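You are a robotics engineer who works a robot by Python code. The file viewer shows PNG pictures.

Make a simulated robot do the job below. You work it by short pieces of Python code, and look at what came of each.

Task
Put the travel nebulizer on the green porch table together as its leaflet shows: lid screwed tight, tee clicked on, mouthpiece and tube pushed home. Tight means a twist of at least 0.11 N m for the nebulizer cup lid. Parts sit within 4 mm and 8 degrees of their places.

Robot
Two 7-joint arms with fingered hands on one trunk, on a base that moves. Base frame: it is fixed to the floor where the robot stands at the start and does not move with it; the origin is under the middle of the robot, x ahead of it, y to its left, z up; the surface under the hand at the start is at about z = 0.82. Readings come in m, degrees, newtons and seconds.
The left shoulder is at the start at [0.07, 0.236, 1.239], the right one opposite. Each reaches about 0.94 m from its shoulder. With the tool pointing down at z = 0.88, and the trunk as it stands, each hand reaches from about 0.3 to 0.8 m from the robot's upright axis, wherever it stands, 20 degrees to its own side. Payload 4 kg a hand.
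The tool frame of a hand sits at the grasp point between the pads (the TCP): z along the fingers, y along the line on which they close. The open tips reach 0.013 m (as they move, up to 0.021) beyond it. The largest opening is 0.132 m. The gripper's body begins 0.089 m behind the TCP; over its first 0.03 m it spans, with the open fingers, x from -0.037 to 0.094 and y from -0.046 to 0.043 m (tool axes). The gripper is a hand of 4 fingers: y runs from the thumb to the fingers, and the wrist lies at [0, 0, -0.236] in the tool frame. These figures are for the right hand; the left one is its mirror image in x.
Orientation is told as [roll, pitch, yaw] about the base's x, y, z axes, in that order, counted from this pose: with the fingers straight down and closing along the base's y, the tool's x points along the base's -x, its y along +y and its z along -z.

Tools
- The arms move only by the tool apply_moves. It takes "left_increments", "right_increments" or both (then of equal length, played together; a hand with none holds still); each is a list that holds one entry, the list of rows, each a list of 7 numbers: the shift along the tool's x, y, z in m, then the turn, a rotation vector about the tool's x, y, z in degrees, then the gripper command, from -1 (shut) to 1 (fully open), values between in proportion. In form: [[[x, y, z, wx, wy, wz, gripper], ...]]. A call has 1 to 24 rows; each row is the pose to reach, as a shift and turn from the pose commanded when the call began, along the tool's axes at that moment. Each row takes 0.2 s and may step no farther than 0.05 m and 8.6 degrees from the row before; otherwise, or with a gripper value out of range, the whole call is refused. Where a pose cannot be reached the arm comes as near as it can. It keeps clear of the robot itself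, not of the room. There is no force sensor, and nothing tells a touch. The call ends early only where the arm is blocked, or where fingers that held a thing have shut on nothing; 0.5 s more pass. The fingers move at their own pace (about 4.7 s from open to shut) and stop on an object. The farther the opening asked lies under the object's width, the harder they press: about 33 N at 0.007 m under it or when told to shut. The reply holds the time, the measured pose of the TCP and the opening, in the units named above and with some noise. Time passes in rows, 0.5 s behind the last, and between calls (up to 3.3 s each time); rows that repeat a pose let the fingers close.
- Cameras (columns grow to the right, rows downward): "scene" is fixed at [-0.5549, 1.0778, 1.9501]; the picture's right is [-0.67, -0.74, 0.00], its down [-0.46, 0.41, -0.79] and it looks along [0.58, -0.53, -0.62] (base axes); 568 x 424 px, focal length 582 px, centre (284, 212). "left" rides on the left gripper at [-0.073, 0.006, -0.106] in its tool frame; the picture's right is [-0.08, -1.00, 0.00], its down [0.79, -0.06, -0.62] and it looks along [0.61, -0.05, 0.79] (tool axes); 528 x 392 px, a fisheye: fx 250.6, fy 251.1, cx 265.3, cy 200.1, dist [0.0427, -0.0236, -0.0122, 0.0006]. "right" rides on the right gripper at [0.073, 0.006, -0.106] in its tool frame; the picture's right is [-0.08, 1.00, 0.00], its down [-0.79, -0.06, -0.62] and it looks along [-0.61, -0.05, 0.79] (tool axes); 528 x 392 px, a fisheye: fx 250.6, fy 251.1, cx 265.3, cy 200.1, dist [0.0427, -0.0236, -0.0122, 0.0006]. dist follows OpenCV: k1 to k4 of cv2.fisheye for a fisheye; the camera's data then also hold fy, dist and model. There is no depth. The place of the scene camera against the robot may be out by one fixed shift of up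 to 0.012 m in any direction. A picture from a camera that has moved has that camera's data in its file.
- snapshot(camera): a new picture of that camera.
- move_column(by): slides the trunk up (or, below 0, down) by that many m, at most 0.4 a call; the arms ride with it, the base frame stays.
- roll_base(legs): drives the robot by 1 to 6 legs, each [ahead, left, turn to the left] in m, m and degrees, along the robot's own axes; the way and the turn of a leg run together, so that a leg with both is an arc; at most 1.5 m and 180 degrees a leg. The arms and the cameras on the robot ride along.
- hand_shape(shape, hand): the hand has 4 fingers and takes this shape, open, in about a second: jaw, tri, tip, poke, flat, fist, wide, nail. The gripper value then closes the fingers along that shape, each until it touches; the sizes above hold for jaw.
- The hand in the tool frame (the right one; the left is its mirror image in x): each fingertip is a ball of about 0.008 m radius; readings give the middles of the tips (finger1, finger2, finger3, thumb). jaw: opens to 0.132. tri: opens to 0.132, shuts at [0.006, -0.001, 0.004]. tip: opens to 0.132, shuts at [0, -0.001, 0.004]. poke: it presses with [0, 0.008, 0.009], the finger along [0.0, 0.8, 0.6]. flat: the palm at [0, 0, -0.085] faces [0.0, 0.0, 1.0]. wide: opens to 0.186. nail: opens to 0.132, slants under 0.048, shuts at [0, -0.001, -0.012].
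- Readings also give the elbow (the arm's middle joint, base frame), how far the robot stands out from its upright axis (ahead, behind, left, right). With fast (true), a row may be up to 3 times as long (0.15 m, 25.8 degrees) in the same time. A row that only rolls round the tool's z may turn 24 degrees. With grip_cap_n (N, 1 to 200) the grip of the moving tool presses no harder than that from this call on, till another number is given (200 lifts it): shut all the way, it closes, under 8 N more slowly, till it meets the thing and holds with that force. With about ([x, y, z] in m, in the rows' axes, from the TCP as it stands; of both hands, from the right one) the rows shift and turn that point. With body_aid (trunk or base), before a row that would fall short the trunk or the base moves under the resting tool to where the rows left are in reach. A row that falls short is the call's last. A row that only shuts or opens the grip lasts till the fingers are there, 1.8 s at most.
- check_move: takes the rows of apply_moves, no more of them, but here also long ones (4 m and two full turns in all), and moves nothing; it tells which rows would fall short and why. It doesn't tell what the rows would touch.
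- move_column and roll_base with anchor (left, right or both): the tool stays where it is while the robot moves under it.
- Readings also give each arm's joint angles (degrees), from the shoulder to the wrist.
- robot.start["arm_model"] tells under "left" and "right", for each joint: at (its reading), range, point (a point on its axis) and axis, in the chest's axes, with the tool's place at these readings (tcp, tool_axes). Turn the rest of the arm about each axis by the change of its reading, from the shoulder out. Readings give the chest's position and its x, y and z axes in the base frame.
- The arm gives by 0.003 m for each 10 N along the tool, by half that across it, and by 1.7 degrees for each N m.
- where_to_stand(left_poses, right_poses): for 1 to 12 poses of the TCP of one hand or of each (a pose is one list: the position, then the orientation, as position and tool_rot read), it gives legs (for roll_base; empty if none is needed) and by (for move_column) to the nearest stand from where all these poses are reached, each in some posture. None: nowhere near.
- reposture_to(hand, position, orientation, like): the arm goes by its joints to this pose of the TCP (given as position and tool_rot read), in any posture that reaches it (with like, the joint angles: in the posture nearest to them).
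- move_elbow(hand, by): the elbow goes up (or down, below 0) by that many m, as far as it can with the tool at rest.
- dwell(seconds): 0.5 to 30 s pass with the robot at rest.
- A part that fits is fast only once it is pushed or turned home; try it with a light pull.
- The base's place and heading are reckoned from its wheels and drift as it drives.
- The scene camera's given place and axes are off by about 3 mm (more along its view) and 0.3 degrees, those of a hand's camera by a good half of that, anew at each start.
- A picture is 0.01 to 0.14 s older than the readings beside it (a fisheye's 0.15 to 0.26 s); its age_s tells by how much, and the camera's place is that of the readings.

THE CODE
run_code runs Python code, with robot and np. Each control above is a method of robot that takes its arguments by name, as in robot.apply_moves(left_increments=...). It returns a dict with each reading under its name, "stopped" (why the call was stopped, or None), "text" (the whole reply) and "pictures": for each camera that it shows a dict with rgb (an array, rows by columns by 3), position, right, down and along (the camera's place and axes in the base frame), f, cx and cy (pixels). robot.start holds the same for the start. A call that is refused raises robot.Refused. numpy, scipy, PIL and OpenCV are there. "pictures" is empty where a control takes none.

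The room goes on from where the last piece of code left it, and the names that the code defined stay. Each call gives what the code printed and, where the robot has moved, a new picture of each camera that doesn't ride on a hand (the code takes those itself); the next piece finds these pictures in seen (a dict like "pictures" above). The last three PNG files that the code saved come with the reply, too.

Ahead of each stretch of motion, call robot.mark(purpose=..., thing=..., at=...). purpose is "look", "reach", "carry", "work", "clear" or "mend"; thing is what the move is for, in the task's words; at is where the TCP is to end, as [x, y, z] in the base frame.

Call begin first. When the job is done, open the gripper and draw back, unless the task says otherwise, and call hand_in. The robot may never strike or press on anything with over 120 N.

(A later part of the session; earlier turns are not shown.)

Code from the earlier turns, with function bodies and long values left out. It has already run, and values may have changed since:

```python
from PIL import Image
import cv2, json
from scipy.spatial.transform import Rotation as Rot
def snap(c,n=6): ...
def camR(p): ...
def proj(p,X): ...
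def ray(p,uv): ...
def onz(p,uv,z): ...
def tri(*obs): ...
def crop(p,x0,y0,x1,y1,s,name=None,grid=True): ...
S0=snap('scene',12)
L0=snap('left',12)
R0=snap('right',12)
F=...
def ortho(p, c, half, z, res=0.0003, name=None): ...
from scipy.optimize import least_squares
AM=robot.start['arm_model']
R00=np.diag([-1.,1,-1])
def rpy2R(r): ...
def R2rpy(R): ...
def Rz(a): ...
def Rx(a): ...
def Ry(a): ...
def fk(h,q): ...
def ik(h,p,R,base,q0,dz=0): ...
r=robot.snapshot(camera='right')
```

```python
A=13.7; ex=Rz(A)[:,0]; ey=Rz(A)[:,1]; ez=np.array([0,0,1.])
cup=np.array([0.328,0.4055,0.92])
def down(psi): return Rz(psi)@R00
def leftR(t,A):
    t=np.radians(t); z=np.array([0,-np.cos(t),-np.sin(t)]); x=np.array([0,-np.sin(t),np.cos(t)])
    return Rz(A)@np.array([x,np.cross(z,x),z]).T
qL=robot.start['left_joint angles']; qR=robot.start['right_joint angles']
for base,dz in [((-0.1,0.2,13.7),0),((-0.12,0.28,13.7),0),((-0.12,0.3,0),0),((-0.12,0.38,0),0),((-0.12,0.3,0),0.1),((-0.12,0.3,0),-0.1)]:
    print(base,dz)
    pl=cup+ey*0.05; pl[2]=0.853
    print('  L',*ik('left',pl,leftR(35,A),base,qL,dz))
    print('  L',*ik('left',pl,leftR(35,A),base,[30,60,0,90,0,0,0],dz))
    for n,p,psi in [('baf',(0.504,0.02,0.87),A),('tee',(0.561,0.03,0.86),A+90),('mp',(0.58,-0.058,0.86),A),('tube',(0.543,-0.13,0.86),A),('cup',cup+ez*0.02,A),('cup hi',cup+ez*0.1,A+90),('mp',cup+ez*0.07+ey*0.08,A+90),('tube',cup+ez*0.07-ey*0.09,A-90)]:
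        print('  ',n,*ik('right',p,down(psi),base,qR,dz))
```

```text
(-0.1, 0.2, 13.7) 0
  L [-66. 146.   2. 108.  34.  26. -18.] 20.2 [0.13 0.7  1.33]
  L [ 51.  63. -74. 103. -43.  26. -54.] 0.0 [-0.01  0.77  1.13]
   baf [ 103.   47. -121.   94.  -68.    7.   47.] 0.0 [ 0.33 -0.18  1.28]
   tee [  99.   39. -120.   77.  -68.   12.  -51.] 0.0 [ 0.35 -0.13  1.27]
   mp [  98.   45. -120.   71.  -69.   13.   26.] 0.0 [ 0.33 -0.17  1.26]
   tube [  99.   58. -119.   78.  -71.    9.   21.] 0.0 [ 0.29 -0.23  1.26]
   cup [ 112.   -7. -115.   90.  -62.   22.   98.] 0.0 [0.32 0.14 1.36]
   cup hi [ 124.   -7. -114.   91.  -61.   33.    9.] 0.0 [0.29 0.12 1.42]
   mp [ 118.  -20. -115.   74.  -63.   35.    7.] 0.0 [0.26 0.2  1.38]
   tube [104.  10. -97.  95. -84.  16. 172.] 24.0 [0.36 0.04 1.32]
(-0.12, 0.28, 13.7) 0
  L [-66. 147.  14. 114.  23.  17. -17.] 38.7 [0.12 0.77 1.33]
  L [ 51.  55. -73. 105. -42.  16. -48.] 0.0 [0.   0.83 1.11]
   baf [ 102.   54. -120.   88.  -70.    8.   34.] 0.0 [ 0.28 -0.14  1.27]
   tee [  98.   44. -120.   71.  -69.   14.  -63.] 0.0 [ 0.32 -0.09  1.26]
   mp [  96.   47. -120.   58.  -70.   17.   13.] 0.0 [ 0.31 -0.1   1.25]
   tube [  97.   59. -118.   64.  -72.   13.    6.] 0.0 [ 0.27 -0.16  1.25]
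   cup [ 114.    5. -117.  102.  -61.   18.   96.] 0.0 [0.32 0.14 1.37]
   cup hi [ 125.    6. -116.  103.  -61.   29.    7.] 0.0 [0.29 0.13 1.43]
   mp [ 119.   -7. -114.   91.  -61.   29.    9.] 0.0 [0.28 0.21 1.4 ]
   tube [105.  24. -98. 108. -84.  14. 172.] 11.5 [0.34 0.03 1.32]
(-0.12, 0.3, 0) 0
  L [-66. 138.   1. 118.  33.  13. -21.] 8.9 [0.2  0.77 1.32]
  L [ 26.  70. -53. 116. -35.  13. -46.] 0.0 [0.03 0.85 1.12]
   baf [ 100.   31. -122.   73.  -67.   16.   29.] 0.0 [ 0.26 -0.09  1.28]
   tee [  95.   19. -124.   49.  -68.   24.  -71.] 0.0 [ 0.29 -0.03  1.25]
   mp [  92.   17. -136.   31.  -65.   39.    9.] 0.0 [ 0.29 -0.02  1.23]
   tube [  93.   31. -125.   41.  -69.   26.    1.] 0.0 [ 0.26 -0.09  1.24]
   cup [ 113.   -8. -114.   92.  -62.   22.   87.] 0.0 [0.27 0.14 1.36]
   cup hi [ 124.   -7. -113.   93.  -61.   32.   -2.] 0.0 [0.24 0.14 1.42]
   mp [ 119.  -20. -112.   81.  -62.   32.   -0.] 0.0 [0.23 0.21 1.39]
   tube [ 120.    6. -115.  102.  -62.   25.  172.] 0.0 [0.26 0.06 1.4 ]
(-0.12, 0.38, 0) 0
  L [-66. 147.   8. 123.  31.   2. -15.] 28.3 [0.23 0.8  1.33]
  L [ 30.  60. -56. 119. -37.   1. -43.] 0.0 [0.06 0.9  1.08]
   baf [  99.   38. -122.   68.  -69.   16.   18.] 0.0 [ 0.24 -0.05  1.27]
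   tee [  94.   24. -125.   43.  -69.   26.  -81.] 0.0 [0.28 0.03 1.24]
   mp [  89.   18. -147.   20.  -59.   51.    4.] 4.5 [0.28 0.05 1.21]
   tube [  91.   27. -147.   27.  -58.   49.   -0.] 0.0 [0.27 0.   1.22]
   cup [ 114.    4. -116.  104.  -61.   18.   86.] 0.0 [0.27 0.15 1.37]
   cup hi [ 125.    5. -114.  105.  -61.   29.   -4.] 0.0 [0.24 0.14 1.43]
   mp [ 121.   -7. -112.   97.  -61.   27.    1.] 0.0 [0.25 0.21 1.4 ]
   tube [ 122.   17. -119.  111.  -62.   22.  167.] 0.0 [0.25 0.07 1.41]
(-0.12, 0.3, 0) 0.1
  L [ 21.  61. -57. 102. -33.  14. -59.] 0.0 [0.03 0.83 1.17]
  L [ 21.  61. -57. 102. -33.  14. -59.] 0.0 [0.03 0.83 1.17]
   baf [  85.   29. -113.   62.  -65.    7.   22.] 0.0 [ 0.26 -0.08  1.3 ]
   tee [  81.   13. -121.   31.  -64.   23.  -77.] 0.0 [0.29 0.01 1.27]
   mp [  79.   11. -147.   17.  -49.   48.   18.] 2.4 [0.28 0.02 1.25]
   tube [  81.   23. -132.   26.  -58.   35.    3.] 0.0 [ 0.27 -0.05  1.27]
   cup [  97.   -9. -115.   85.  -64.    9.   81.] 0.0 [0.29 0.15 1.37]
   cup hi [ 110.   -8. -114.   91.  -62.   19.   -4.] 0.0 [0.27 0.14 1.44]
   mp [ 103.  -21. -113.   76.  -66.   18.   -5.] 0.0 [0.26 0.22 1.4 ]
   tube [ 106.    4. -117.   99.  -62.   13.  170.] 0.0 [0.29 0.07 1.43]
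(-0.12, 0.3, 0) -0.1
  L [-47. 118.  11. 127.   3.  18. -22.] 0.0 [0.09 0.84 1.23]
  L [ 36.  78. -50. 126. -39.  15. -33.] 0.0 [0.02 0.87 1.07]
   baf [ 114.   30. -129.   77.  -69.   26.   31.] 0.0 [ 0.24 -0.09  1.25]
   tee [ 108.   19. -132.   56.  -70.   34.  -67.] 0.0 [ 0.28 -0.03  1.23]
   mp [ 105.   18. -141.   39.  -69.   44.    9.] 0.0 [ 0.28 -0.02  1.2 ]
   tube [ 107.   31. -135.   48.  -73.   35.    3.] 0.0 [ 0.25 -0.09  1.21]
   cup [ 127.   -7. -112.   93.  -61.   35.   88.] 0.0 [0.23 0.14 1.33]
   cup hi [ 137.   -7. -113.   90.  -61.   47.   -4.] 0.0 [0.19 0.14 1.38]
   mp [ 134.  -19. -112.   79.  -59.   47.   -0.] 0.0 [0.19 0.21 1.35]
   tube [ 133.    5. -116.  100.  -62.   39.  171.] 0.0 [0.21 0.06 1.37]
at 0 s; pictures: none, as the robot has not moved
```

```python
robot.mark(purpose='reach',thing='baffle',at=[0.504,0.02,0.87])
r=robot.roll_base(legs=[[-0.107,0.27,10]],anchor='right')
print(r['text']); last=r
S1=snap('scene',10);L1=snap('left',8);R1=snap('right',8)
crop(S1,120,115,285,285,7,'a.png')
crop(L1,0,0,528,392,2,'b.png');crop(R1,0,0,528,392,2,'c.png')
```

```text
time_s: 6.4
left_position: [0.2174, 0.7263, 1.1494]
left_tool_rot: [0.0, 0.1, 9.4]
left_gripper_width: 0.1319
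left_shape: jaw
left_fingertips: [[-0.0232, 0.0741, 0.0055], [-0.0005, 0.0736, 0.0055], [0.0234, 0.0738, 0.005], [0.0007, -0.0761, 0.005]]
left_joint angles: [-5.4, 136.4, 13.3, 115.1, -70.3, 42.9, -139.0]
left_elbow: [-0.0853, 0.7474, 1.4913]
right_position: [0.5334, -0.0223, 1.1543]
right_tool_rot: [0.0, 0.2, -0.6]
right_gripper_width: 0.1318
right_shape: jaw
right_fingertips: [[0.0234, 0.0733, 0.0051], [0.0003, 0.0735, 0.0055], [-0.0234, 0.0742, 0.0049], [-0.0001, -0.0745, 0.0038]]
right_joint angles: [134.9, 28.9, -143.4, 64.3, -84.8, 45.7, 28.9]
right_elbow: [0.2402, -0.0699, 1.4408]
trunk travel left (down, up): [-0.718, 0.222]
robot x, y, heading: [-0.1302, 0.2597, 9.4]
stands out: [0.659, 0.288, 0.553, 0.474]
chest position: [-0.1254, 0.2615, 1.2385]
chest axes: [[0.9866, 0.1633, -0.0034], [-0.1633, 0.9866, 0.0], [0.0034, 0.0005, 1.0]]
at 6 s; pictures: scene, a.png, b.png, c.png
```

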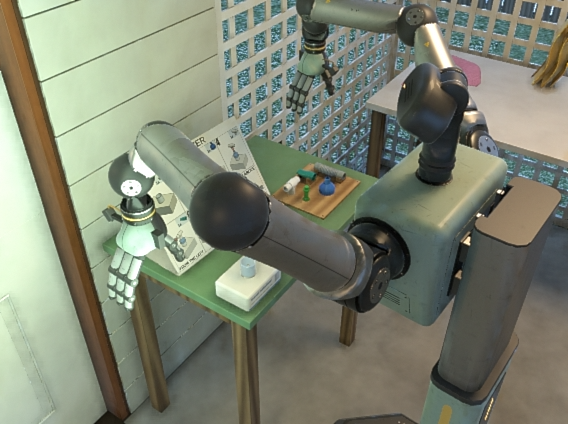

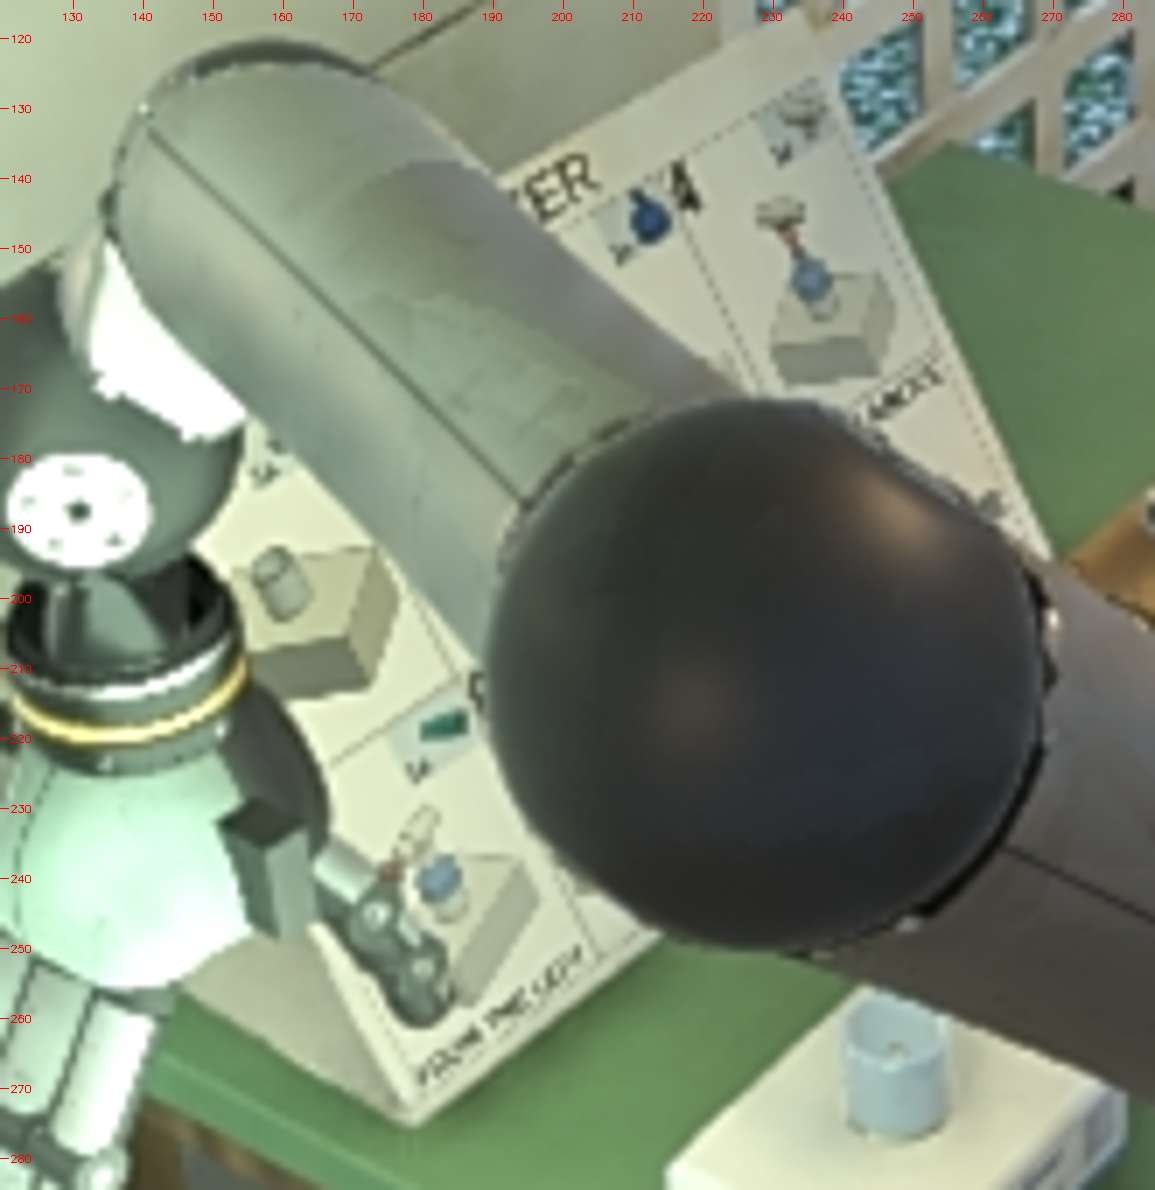

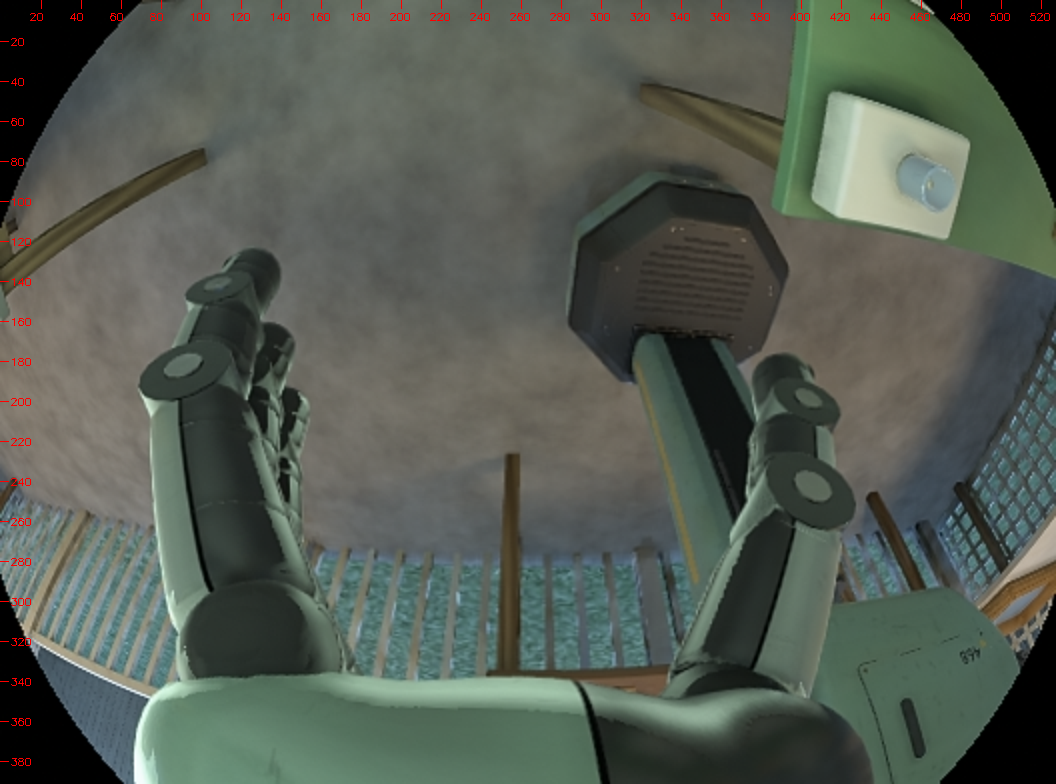

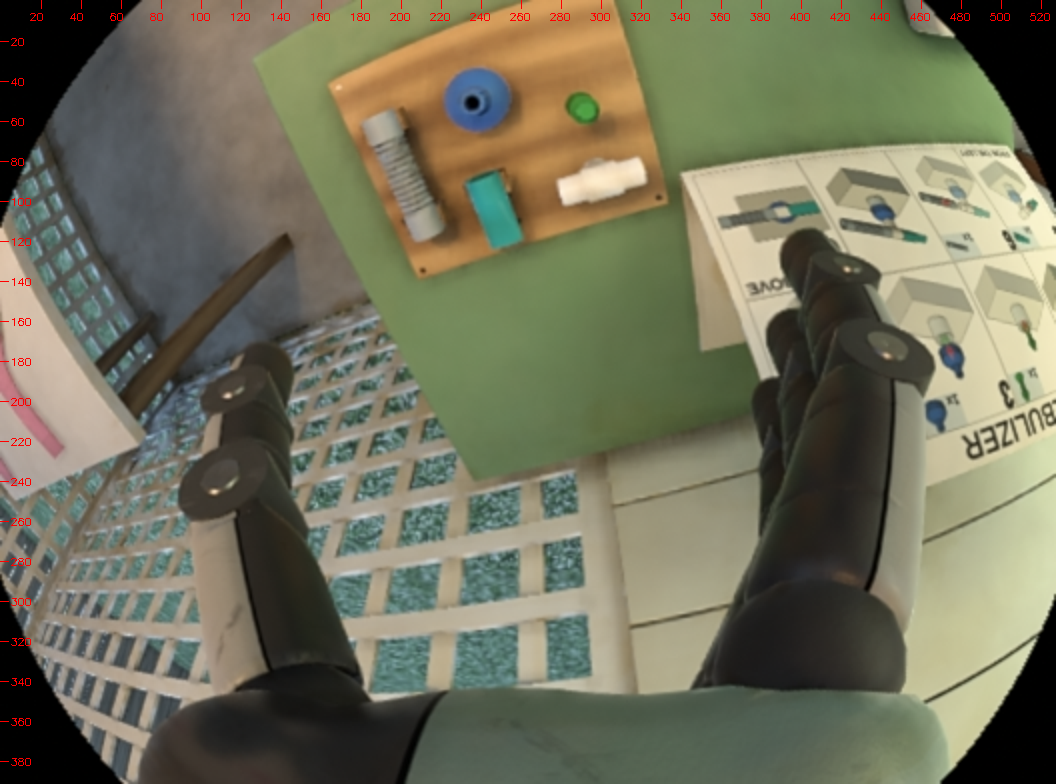

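```python
from scipy.spatial.transform import Slerp
def pose(h): return np.array(last[h+'_position']),rpy2R(last[h+'_tool_rot'])
G={'left':1.0,'right':1.0}
def gw(w): return float(np.clip(w/0.066-1,-1,1))
def curve(pts,rad=0.05):
    pts=[np.array(p,float) for p in pts]; out=[pts[0]]
    for i in range(1,len(pts)-1):
        a,b,c=pts[i-1],pts[i],pts[i+1]; la,lc=np.linalg.norm(a-b),np.linalg.norm(c-b)
        p0=b+(a-b)/la*min(rad,la*.5); p1=b+(c-b)/lc*min(rad,lc*.5)
        out+=[(1-t)**2*p0+2*t*(1-t)*b+t*t*p1 for t in np.linspace(0,1,12)]
    out.append(pts[-1]); out=np.array(out); s=np.r_[0,np.cumsum(np.linalg.norm(np.diff(out,axis=0),axis=1)+1e-9)]
    return (lambda u: np.array([np.interp(u*s[-1],s,out[:,k]) for k in range(3)])),s[-1]
def ease(t,a=0.25):
    t=np.clip(t,0,1); v=1/(1-a)
    return v*t*t/(2*a) if t<a else (1-v*(1-t)**2/(2*a) if t>1-a else v*(t-a/2))
def plan(h,pts,R=None,g=None,step=0.04,n=None,rad=0.05,rw=(0,1),rstep=8.0):
    p0,Ra=pose(h); f,Ln=curve([p0]+list(pts),rad)
    rv=np.zeros(3) if R is None else Rot.from_matrix(Ra.T@R).as_rotvec(degrees=True)
    if n is None: n=int(max(2,np.ceil(Ln/step/0.75),np.ceil(np.linalg.norm(rv)/rstep/0.85/(rw[1]-rw[0]))))
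    g=G[h] if g is None else g
    return [[*map(float,Ra.T@(f(ease((i+1)/n))-p0)),*map(float,rv*ease(((i+1)/n-rw[0])/(rw[1]-rw[0]),0.15)),g] for i in range(n)]
def show(h):
    print(h,last[h+'_position'],last[h+'_tool_rot'],'w',last[h+'_gripper_width'],'q',last[h+'_joint angles']); print('   tips',last[h+'_fingertips'])
def run(left=None,right=None,quiet=False,**kw):
    global last
    a={}
    if left is not None: a['left_increments']=[left]
    if right is not None: a['right_increments']=[right]
    last=robot.apply_moves(**a,**kw)
    if last['stopped']: print('STOPPED',last['stopped'],last['text'])
    for h,rows in [('left',left),('right',right)]:
        if rows is not None:
            G[h]=rows[-1][6]
            if not quiet: show(h)
    return last
def base(): return last['robot x, y, heading']
def wfk(h,q):
    C=np.array(last['chest axes']).T; p,R,pts=fk(h,q); c=np.array(last['chest position']); return C@p+c,C@R
RL=leftR(40,A); gL=cup+ey*0.052; gL[2]=0.855
preL=gL-RL[:,2]*0.12
qg=ik('left',preL,RL,base(),[45,60,-70,105,-42,20,-50]); print(qg,preL,R2rpy(RL))
for t in np.linspace(0,1,9): print(wfk('left',np.array(last['left_joint angles'])*(1-t)+qg[0]*t)[0])
rows=plan('left',[preL],RL); print(len(rows)); print(robot.check_move(left_increments=[rows])['text'])
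print(onz(R1,(291.8,55.5),0.874),onz(R0,(287.5,55.3),0.874))
print(proj(L1,cup))
crop(L1,395,35,495,130,10,'a.png')
```

```text
(array([ 63.,  75., -75., 111., -49.,  28., -46.]), np.float64(0.0), array([-0.04,  0.85,  1.19])) [0.2939 0.5453 0.9321] [ -0.   50.  103.7]
[0.2161 0.725  1.1504]
[0.2034 0.7566 1.1311]
[0.197  0.7713 1.1005]
[0.2    0.7679 1.0635]
[0.2129 0.747  1.0255]
[0.2332 0.7103 0.9915]
[0.2568 0.6612 0.9643]
[0.2788 0.6042 0.9445]
[0.2954 0.5451 0.9305]
16
every row is in reach
left fingertips at the last pose, as now bent (base frame): [[0.219, 0.538, 0.911], [0.223, 0.524, 0.929], [0.226, 0.509, 0.947], [0.368, 0.56, 0.93]]
[0.4976 0.0197 0.874 ] [0.5018 0.0191 0.874 ]
[472.1764  93.7624]
at 6 s; pictures: scene, a.png
```

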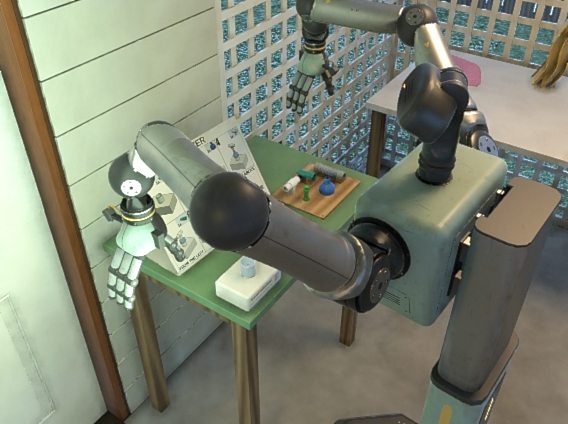

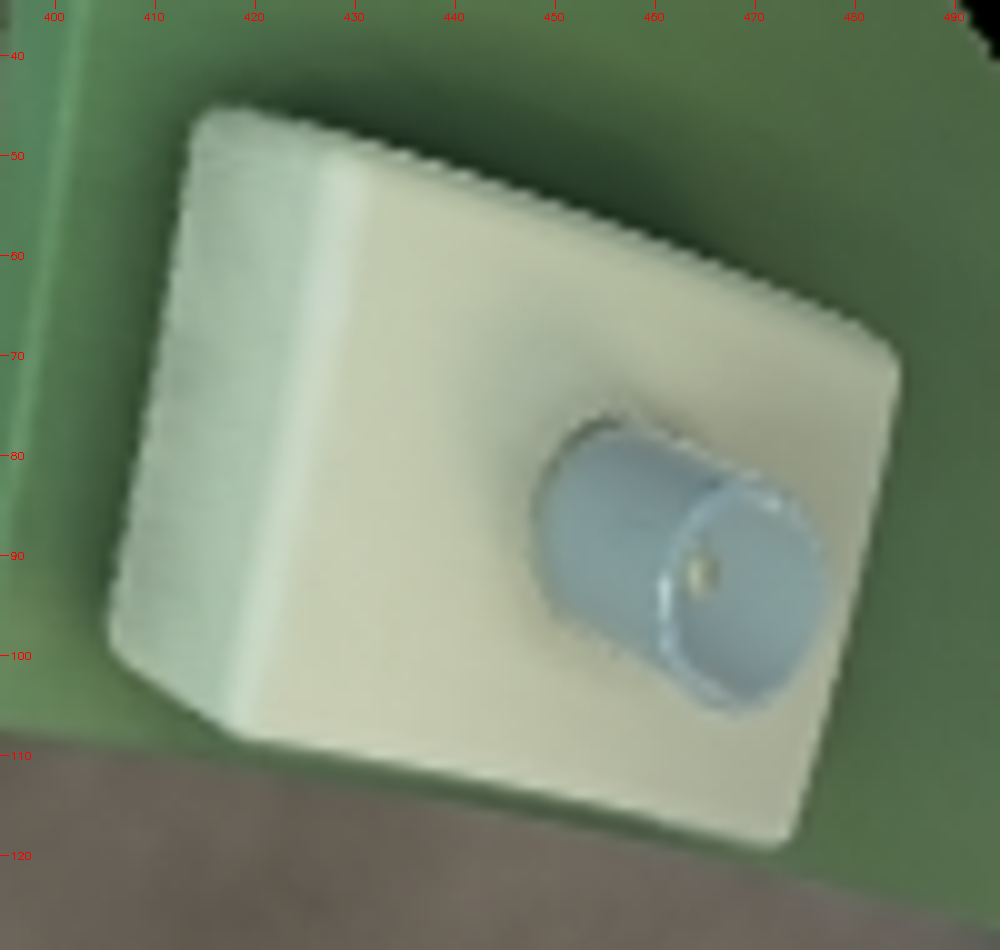

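```python
robot.mark(purpose='reach',thing='baffle (right hand) and compressor (left hand)',at=[0.499,0.02,0.935])
last=robot.hand_shape(shape='tip',hand='right'); show('right')
run(left=plan('left',[preL],RL,n=16),right=plan('right',[[0.499,0.02,0.935]],down(A),gw(0.05),n=16))
L2=snap('left',8);R2=snap('right',8); st2=last
crop(L2,0,0,528,392,2,'b.png');crop(R2,0,0,528,392,2,'c.png')
print(last['text'])
```

```text
right [0.533, -0.0219, 1.1548] [0.0, 0.2, -0.6] w 0.1319 q [134.9, 28.9, -143.4, 64.4, -84.8, 45.7, 28.9]
   tips [[0.0231, 0.0982, -0.009], [0.0003, 0.0735, 0.0055], [-0.0235, 0.0981, -0.0089], [0.0004, -0.0756, 0.0037]]
left [0.2937, 0.5449, 0.9306] [-0.3, 50.0, 103.5] w 0.132 q [-55.5, 113.1, 26.7, 114.0, -17.0, 33.1, -33.8]
   tips [[-0.0232, 0.0741, 0.0055], [-0.0005, 0.0736, 0.0055], [0.0234, 0.0738, 0.005], [0.0007, -0.0761, 0.005]]
right [0.4982, 0.0201, 0.934] [0.1, 0.1, 13.5] w 0.0494 q [115.2, 42.3, -130.3, 87.9, -67.8, 19.2, 38.7]
   tips [[0.023, 0.1028, -0.013], [-0.0005, 0.0334, 0.0053], [-0.0234, 0.1033, -0.0133], [0.0001, -0.0341, 0.0042]]
time_s: 11.7
left_position: [0.2937, 0.5449, 0.9306]
left_tool_rot: [-0.3, 50.0, 103.5]
left_gripper_width: 0.132
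left_shape: jaw
left_fingertips: [[-0.0232, 0.0741, 0.0055], [-0.0005, 0.0736, 0.0055], [0.0234, 0.0738, 0.005], [0.0007, -0.0761, 0.005]]
left_joint angles: [-55.5, 113.1, 26.7, 114.0, -17.0, 33.1, -33.8]
left_elbow: [-0.0123, 0.8384, 1.2983]
right_position: [0.4982, 0.0201, 0.934]
right_tool_rot: [0.1, 0.1, 13.5]
right_gripper_width: 0.0494
right_shape: tip
right_fingertips: [[0.023, 0.1028, -0.013], [-0.0005, 0.0334, 0.0053], [-0.0234, 0.1033, -0.0133], [0.0001, -0.0341, 0.0042]]
right_joint angles: [115.2, 42.3, -130.3, 87.9, -67.8, 19.2, 38.7]
right_elbow: [0.2626, -0.1339, 1.3404]
left joints allow a turn about the tool's z of: [150.0, -210.0]
right joints allow a turn about the tool's z of: [140.0, -210.0]
trunk travel left (down, up): [-0.718, 0.222]
robot x, y, heading: [-0.1302, 0.2597, 9.4]
stands out: [0.636, 0.288, 0.632, 0.535]
chest position: [-0.1256, 0.2618, 1.2384]
chest axes: [[0.9866, 0.1633, -0.0033], [-0.1633, 0.9866, -0.0003], [0.0032, 0.0009, 1.0]]
at 12 s; pictures: scene, b.png, c.png
```

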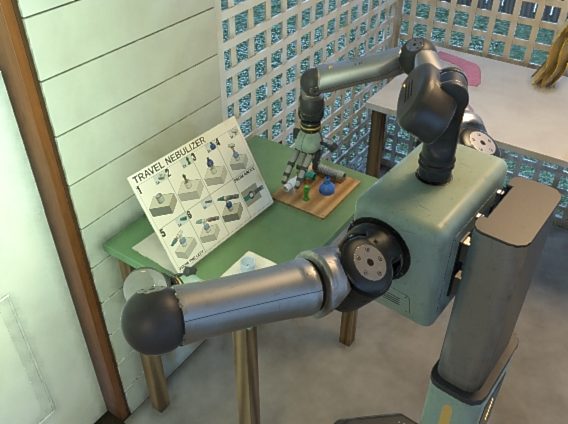

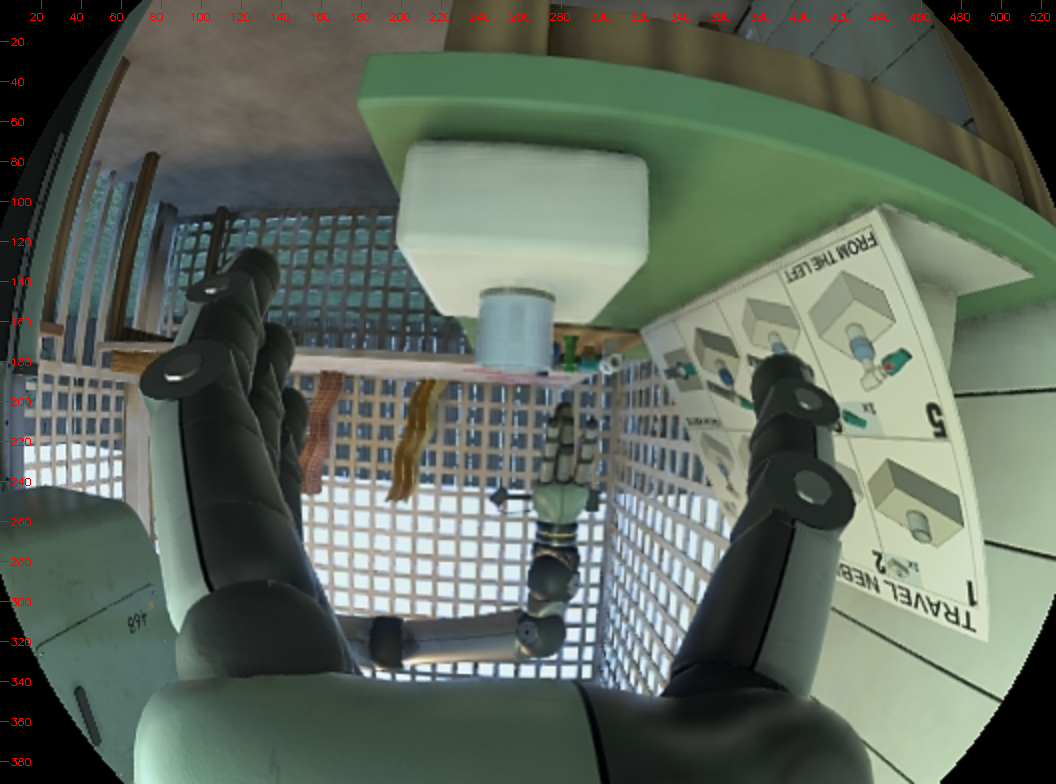

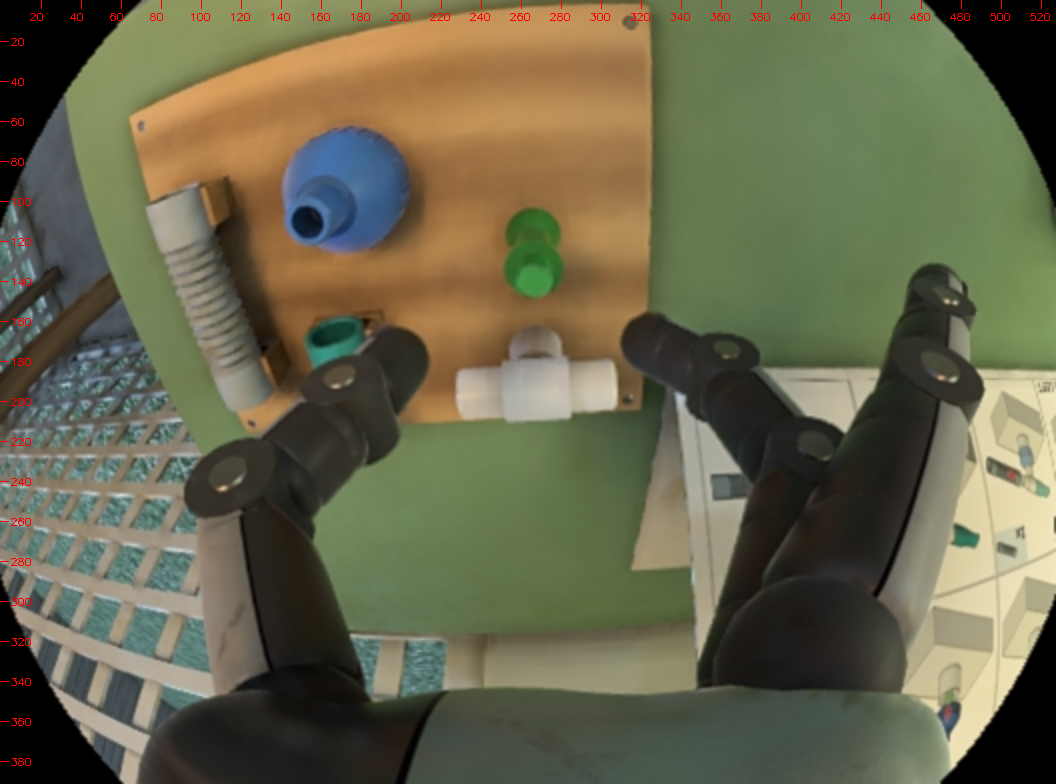

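```python
S2=snap('scene',10)
crop(R2,220,90,330,215,8,'a.png');crop(R2,55,45,215,225,6,'b.png');crop(L2,170,20,335,200,6,'c.png')
```

```text
at 12 s; pictures: a.png, b.png, c.png
```

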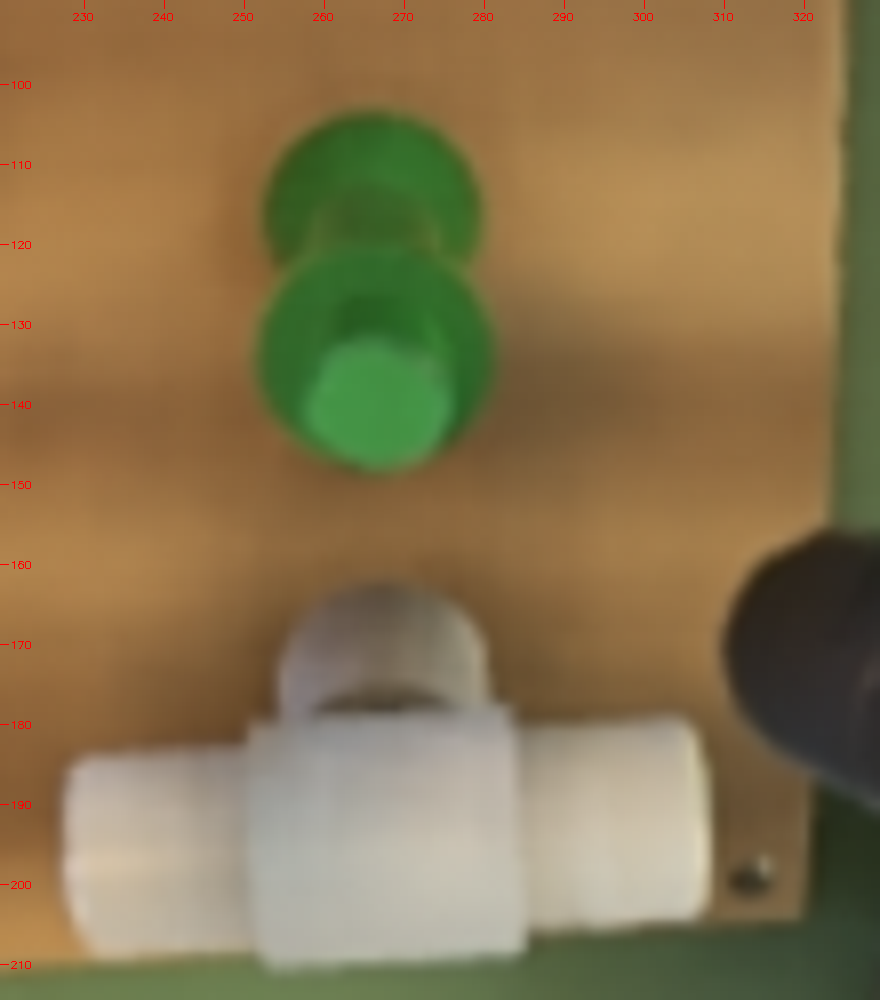

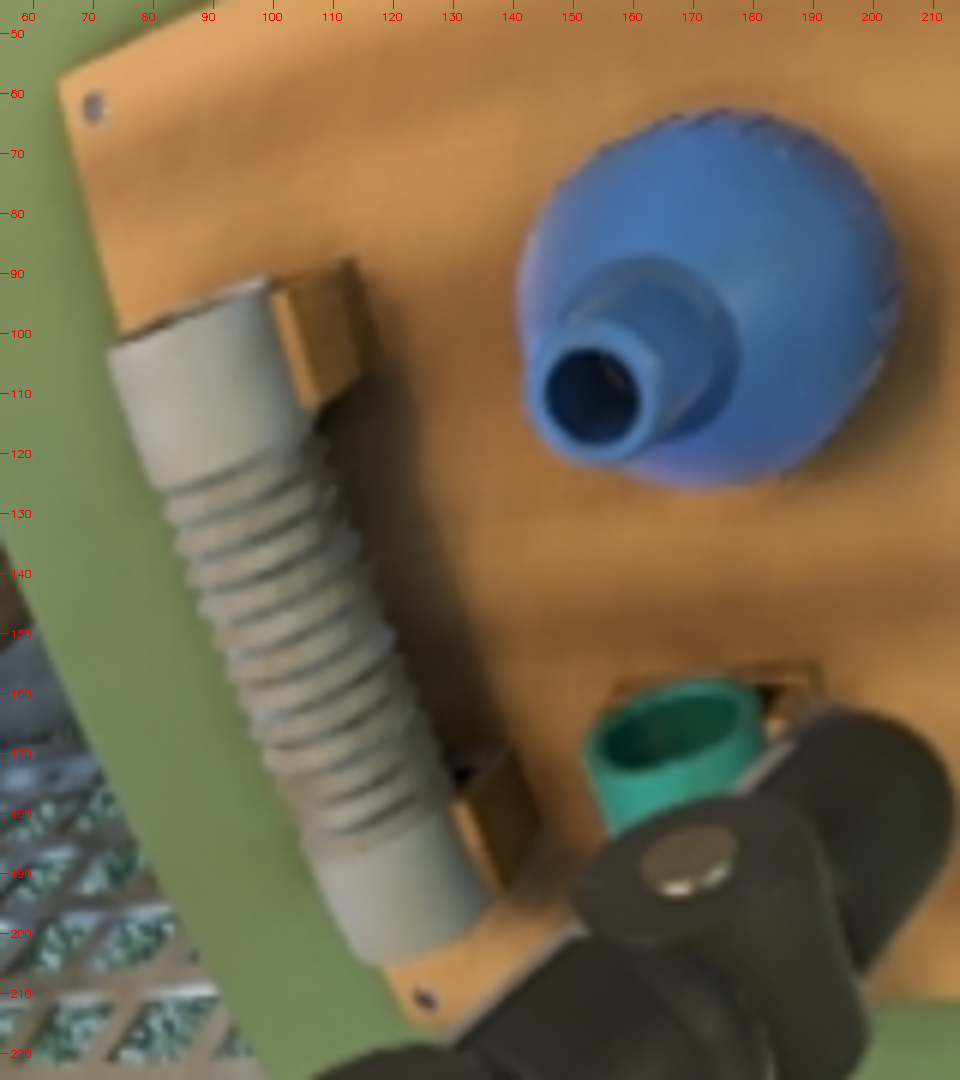

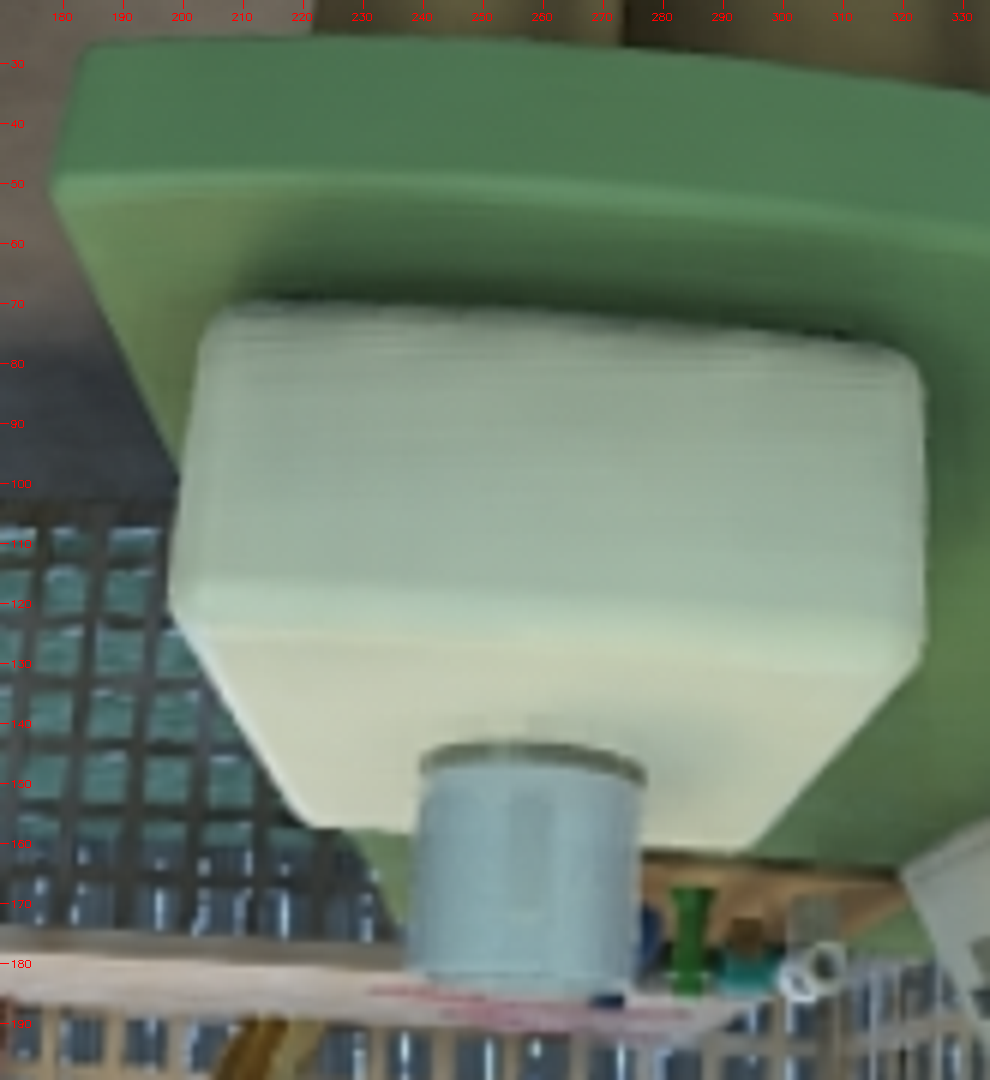

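```python
def blob(p,uv,r=3,sign=-1):
    g=p['rgb'].astype(float).mean(2); u,v=uv
    for it in range(3):
        x0,y0=int(round(u)),int(round(v)); w=sign*g[y0-r:y0+r+1,x0-r:x0+r+1]; w=np.clip(w-(np.median(w)*.6+w.max()*.4),0,None)
        yy,xx=np.mgrid[y0-r:y0+r+1,x0-r:x0+r+1]; u,v=(w*xx).sum()/w.sum(),(w*yy).sum()/w.sum()
    return (round(u,1),round(v,1))
PIC={'S':(S0,'scene',0),'L0':(L0,'left',0),'R0':(R0,'right',0),'L1':(L1,'left',1),'R1':(R1,'right',1),'L2':(L2,'left',1),'R2':(R2,'right',1)}
OB={'screw_tee':{'R0':(324.1,98.2),'L0':(446.3,23.8),'S':(273.3,195.2),'R1':blob(R1,(329.3,98.7)),'R2':(313.5,199.2)},
'screw_tube':{'R0':(164.8,43.3),'L0':(506,114.3),'R1':blob(R1,(169.3,43.3),2,1),'R2':(70.3,62.3)},
'screw_nl':{'L0':(442,112.7),'S':(322.3,215.1),'R2':(314.7,10.8)},
'screw_far':{'R0':(206.3,134.5),'S':(310,163.8),'R1':blob(R1,(211.3,135.3)),'R2':(125.6,211)},
'lidtop':{'R0':(230.8,51.2),'L0':(498.8,98),'S':(327,177.5),'R1':blob(R1,(235.8,51.3),5),'R2':(153.4,110.3)},
'baftop':{'R0':(287.5,55.3),'L0':(477.3,79.6),'S':(306.2,186.3),'R2':(266.8,140),'L2':(284.2,185.3)},
'cuptop':{'L0':(259.6,147),'S':(247.5,261.3),'L1':(468.8,94.5),'L2':(256.7,183.3)},
'jet':{'L0':(259.6,143.6),'L1':(465,92),'S':(247.7,264.7)},
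'teeL':{'R0':(316,84.8),'L0':(462.8,45.8),'S':(285,188.3),'L2':(302.2,183.4),'R2':(307.3,191.8)},
'leafR':{'R0':(335.5,86),'L0':(436.3,29.8),'S':(273.3,201.7),'L2':(319.8,163.7)},
'leafL':{'L0':(197,33.5),'S':(178.3,275.3),'L2':(440,101)},
}
print({k:v.get('R1') for k,v in OB.items()})
CAL={c:np.zeros(6) for c in ['scene','left','right']}
def adj(p,d,drift=None):
    R=camR(p); q=dict(p); pos=p['position']+R@d[:3]; R=R@Rot.from_rotvec(d[3:]).as_matrix()
    if drift is not None:
        D=Rz(np.degrees(drift[2])); pos=D@pos+np.r_[drift[:2],0]; R=D@R
    q['position']=pos; q['right'],q['down'],q['along']=R.T; return q
def bundle():
    global CAL,PT,ADJ
    names=list(OB); pn=list(PIC); X0=np.array([tri(*[(PIC[k][0],uv) for k,uv in OB[n].items()])[0] for n in names])
    sig=np.r_[[.008]*3,[.006]*3,([.0017]*3+[.0035]*3)*2,.006,.006,.01,([.0004]*3+[.0017]*3)*len(pn)]
    def cams(x):
        y=x[:len(sig)]*sig; c={'scene':y[:6],'left':y[6:12],'right':y[12:18]}
        return c,{k:adj(PIC[k][0],c[PIC[k][1]]+y[21+6*i:27+6*i],y[18:21] if PIC[k][2]==0 else None) for i,k in enumerate(pn)},y
    def f(x):
        c,C,y=cams(x); X=X0+x[len(sig):].reshape(-1,3)*.001; res=[x[:len(sig)]]
        for k in pn:
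            ii=[i for i,n in enumerate(names) if k in OB[n]]
            if ii: res.append(((proj(C[k],X[ii])-np.array([OB[names[i]][k] for i in ii]))/0.4).ravel())
        return np.concatenate(res)
    s=least_squares(f,np.zeros(len(sig)+X0.size)); CAL,ADJ,y=cams(s.x); X=X0+s.x[len(sig):].reshape(-1,3)*.001
    PT=dict(zip(names,X)); print('cal',CAL,'drift',y[18:21],'rms px',np.std(s.fun[len(sig):])*.4)
    for n in names: print(n,PT[n],{k:tuple(np.round(proj(ADJ[k],PT[n])-uv,1).tolist()) for k,uv in OB[n].items() if np.abs(proj(ADJ[k],PT[n])-uv).max()>.7})
bundle()
def circ(c,r,ax=ez,n=48):
    ax=np.array(ax,float); ax/=np.linalg.norm(ax); u=np.cross(ax,[1,0.1,0.2]); u/=np.linalg.norm(u); v=np.cross(ax,u); t=np.linspace(0,2*np.pi,n)
    return np.array(c)+r*(np.outer(np.cos(t),u)+np.outer(np.sin(t),v))
def seg(a,b): return np.linspace(a,b,20)
def boxw(c,a,hx,hy,z0,z1):
    R=Rz(a); P=[np.r_[c[:2],0]+R@[sx*hx,sy*hy,0] for sx,sy in [(1,1),(1,-1),(-1,-1),(-1,1)]]
    return [seg(P[i]+ez*z,P[(i+1)%4]+ez*z) for i in range(4) for z in (z0,z1)]+[seg(p+ez*z0,p+ez*z1) for p in P]
def over(p,curves,box=None,s=None,name=None,pad=12,size=700,flip=False):
    uv=[proj(p,c) for c in curves]; al=np.vstack(uv); H,W=p['rgb'].shape[:2]
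    if box is None: box=(int(max(0,al[:,0].min()-pad)),int(max(0,al[:,1].min()-pad)),int(min(W,al[:,0].max()+pad)),int(min(H,al[:,1].max()+pad)))
    if s is None: s=max(1,int(size/max(box[2]-box[0],box[3]-box[1])))
    a=crop(p,*box,s)
    for c in uv: cv2.polylines(a,[((c-np.array(box[:2])+.5)*s*16).astype(np.int32)],False,(255,40,40),1,cv2.LINE_AA,4)
    if name: Image.fromarray(a).save(name)
    return a
def side(ims,name):
    H=max(i.shape[0] for i in ims); Image.fromarray(np.hstack([np.pad(i,((0,H-i.shape[0]),(0,4),(0,0))) for i in ims])).save(name)
cup=PT['cuptop'].copy()
W=boxw(cup,13.7,.055,.075,.82,.872)+[circ(cup,.021),circ(np.r_[cup[:2],.872],.021)]
side([over(ADJ[k],W) for k in ['L0','L1']],'a.png');side([over(ADJ[k],W) for k in ['L2','S']],'b.png')
b=PT['baftop']; W=[circ(b,.0065),circ(b-ez*.011,.011),circ(np.r_[b[:2],.824],.012)]
side([over(ADJ[k],W,size=500) for k in ['R2','L2','L0','S']],'c.png')
```

```text
{'screw_tee': (np.float64(328.9), np.float64(98.3)), 'screw_tube': (np.float64(168.8), np.float64(43.3)), 'screw_nl': None, 'screw_far': (np.float64(211.0), np.float64(134.8)), 'lidtop': (np.float64(235.7), np.float64(51.0)), 'baftop': None, 'cuptop': None, 'jet': None, 'teeL': None, 'leafR': None, 'leafL': None}
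cal {'scene': array([-0.0064,  0.0015, -0.0005,  0.0004,  0.0049, -0.0028]), 'left': array([-0.0011,  0.0007,  0.    ,  0.0022,  0.0032,  0.0023]), 'right': array([ 0.0021,  0.0002,  0.0022, -0.003 ,  0.001 ,  0.0003])} drift [-0.0052  0.0049 -0.0067] rms px 0.5492164817153611
screw_tee [0.5821 0.0872 0.8277] {}
screw_tube [ 0.4555 -0.1722  0.8294] {}
screw_nl [0.4032 0.0446 0.8274] {}
screw_far [ 0.6336 -0.1303  0.8286] {}
lidtop [ 0.4856 -0.0577  0.8807] {}
baftop [0.5    0.0225 0.8768] {'L2': (-1.1, 0.5)}
cuptop [0.3244 0.4082 0.9173] {}
jet [0.3246 0.4081 0.9052] {}
teeL [0.5473 0.0658 0.8658] {'R0': (0.2, -0.9), 'L0': (0.9, 1.4), 'L2': (3.4, -1.4)}
leafR [0.562  0.1074 0.8229] {'L0': (-0.8, -0.4), 'L2': (-1.3, 0.7)}
leafL [0.4857 0.522  0.8235] {'L0': (-0.7, -0.7)}
at 12 s; pictures: a.png, b.png, c.png
```

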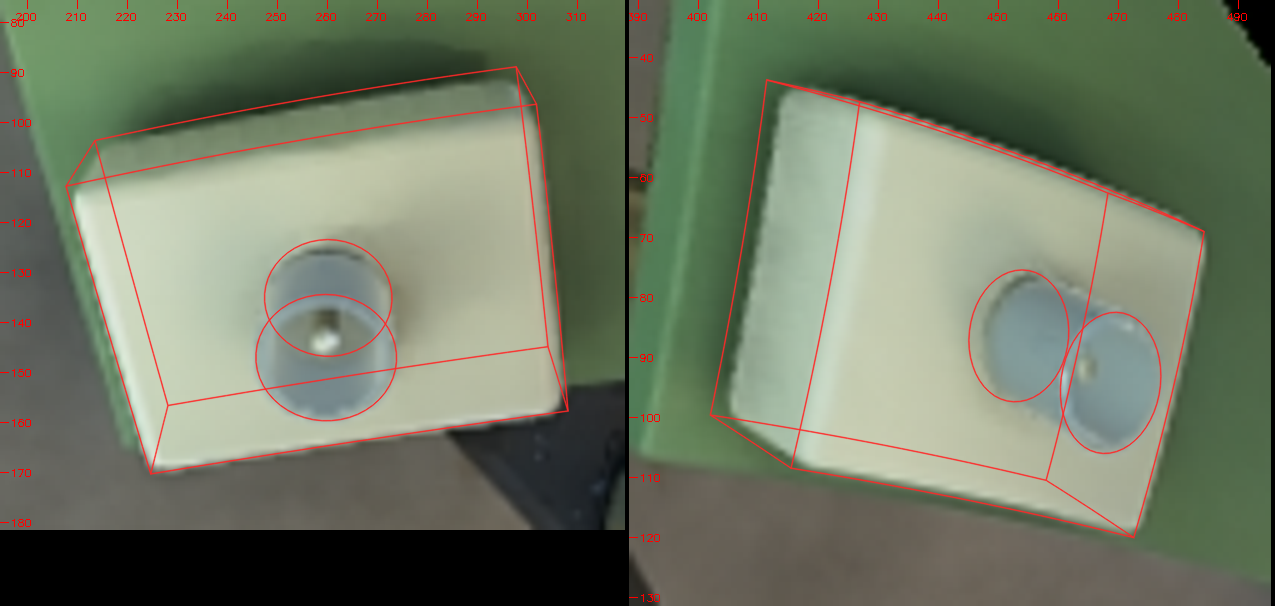

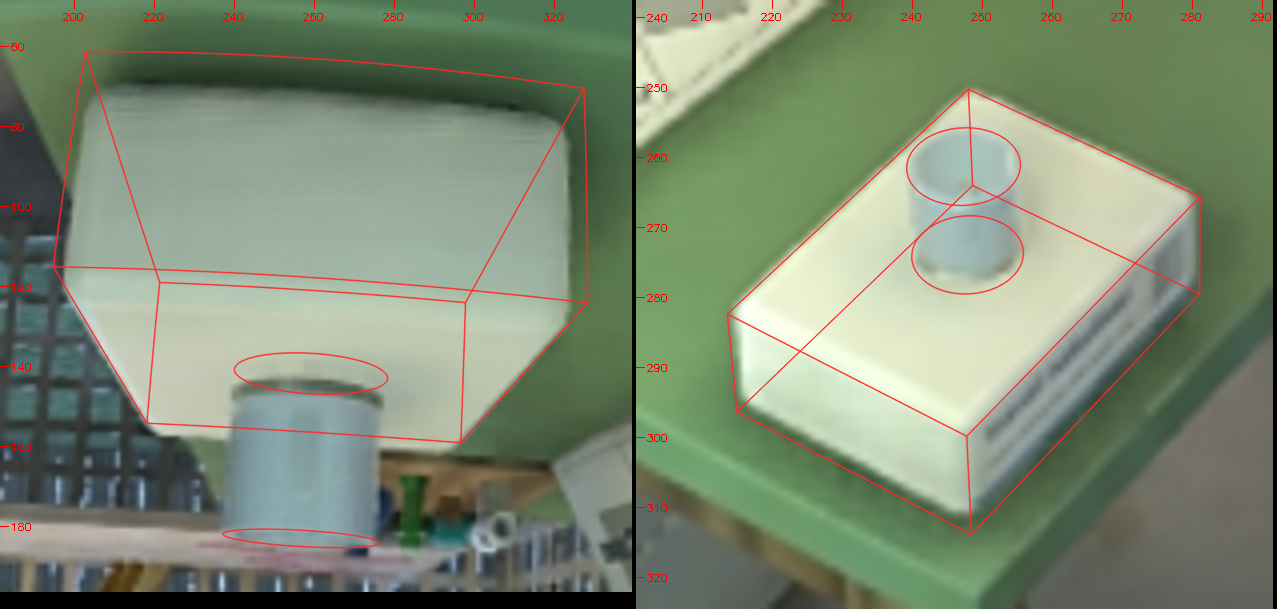

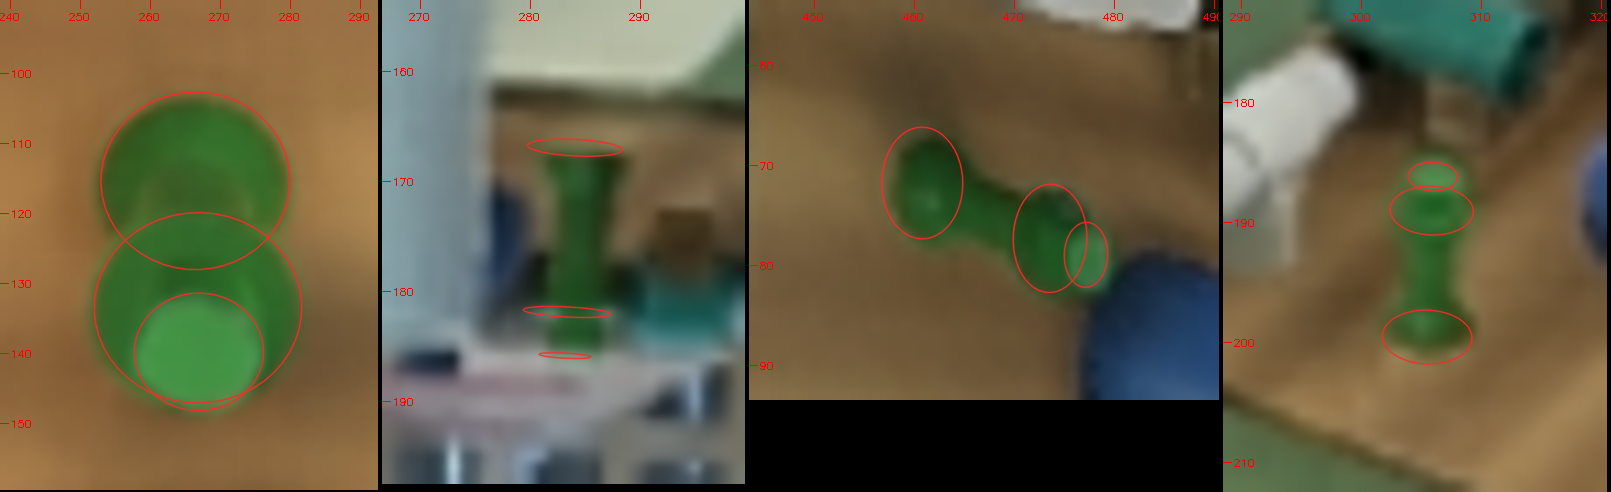

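```python
OB['teeL']['L2']=(307,179.8)
OB['baftop']['L2']=(284.2,185.4)
bundle()
cup=PT['cuptop'].copy()
def tipsW(h,st=None):
    st=st or last; return np.array(st[h+'_position'])+np.array(st[h+'_fingertips'])@rpy2R(st[h+'_tool_rot']).T
def ball(p,c,r=.009): return circ(c,r,c-p['position'])
T=tipsW('right')
side([over(p,[ball(p,t) for t in T],box=(150,120,500,220),s=4) for p in [ADJ['R2']]],'a.png')
T2=tipsW('left')
side([over(p,[ball(p,t) for t in T2]+[ball(p,t) for t in T],box=(90,110,440,230),s=4) for p in [ADJ['L2']]],'b.png')
b=PT['baftop']; W=[circ(b,.0062),circ(b-ez*.009,.0108),circ(np.r_[b[:2],.827],.0115)]
side([over(ADJ[k],W,size=500) for k in ['R2','L2','L0','S']],'c.png')
```

```text
cal {'scene': array([-0.0071,  0.0003,  0.0011, -0.0005,  0.0051, -0.0017]), 'left': array([-0.001 ,  0.0007, -0.0011, -0.0008,  0.0002,  0.0022]), 'right': array([ 0.0024,  0.0003,  0.0028, -0.0018,  0.0016,  0.0002])} drift [-0.0047  0.0033 -0.0034] rms px 0.20884036556886212
screw_tee [0.5821 0.088  0.827 ] {}
screw_tube [ 0.4558 -0.1719  0.8285] {}
screw_nl [0.4032 0.0451 0.8272] {}
screw_far [ 0.6341 -0.1296  0.8276] {}
lidtop [ 0.4859 -0.0573  0.88  ] {}
baftop [0.4995 0.023  0.8776] {}
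cuptop [0.3231 0.4086 0.9182] {}
jet [0.3233 0.4085 0.9059] {}
teeL [0.5491 0.0671 0.8625] {}
leafR [0.5611 0.1082 0.824 ] {}
leafL [0.4838 0.5226 0.825 ] {}
at 12 s; pictures: a.png, b.png, c.png
```

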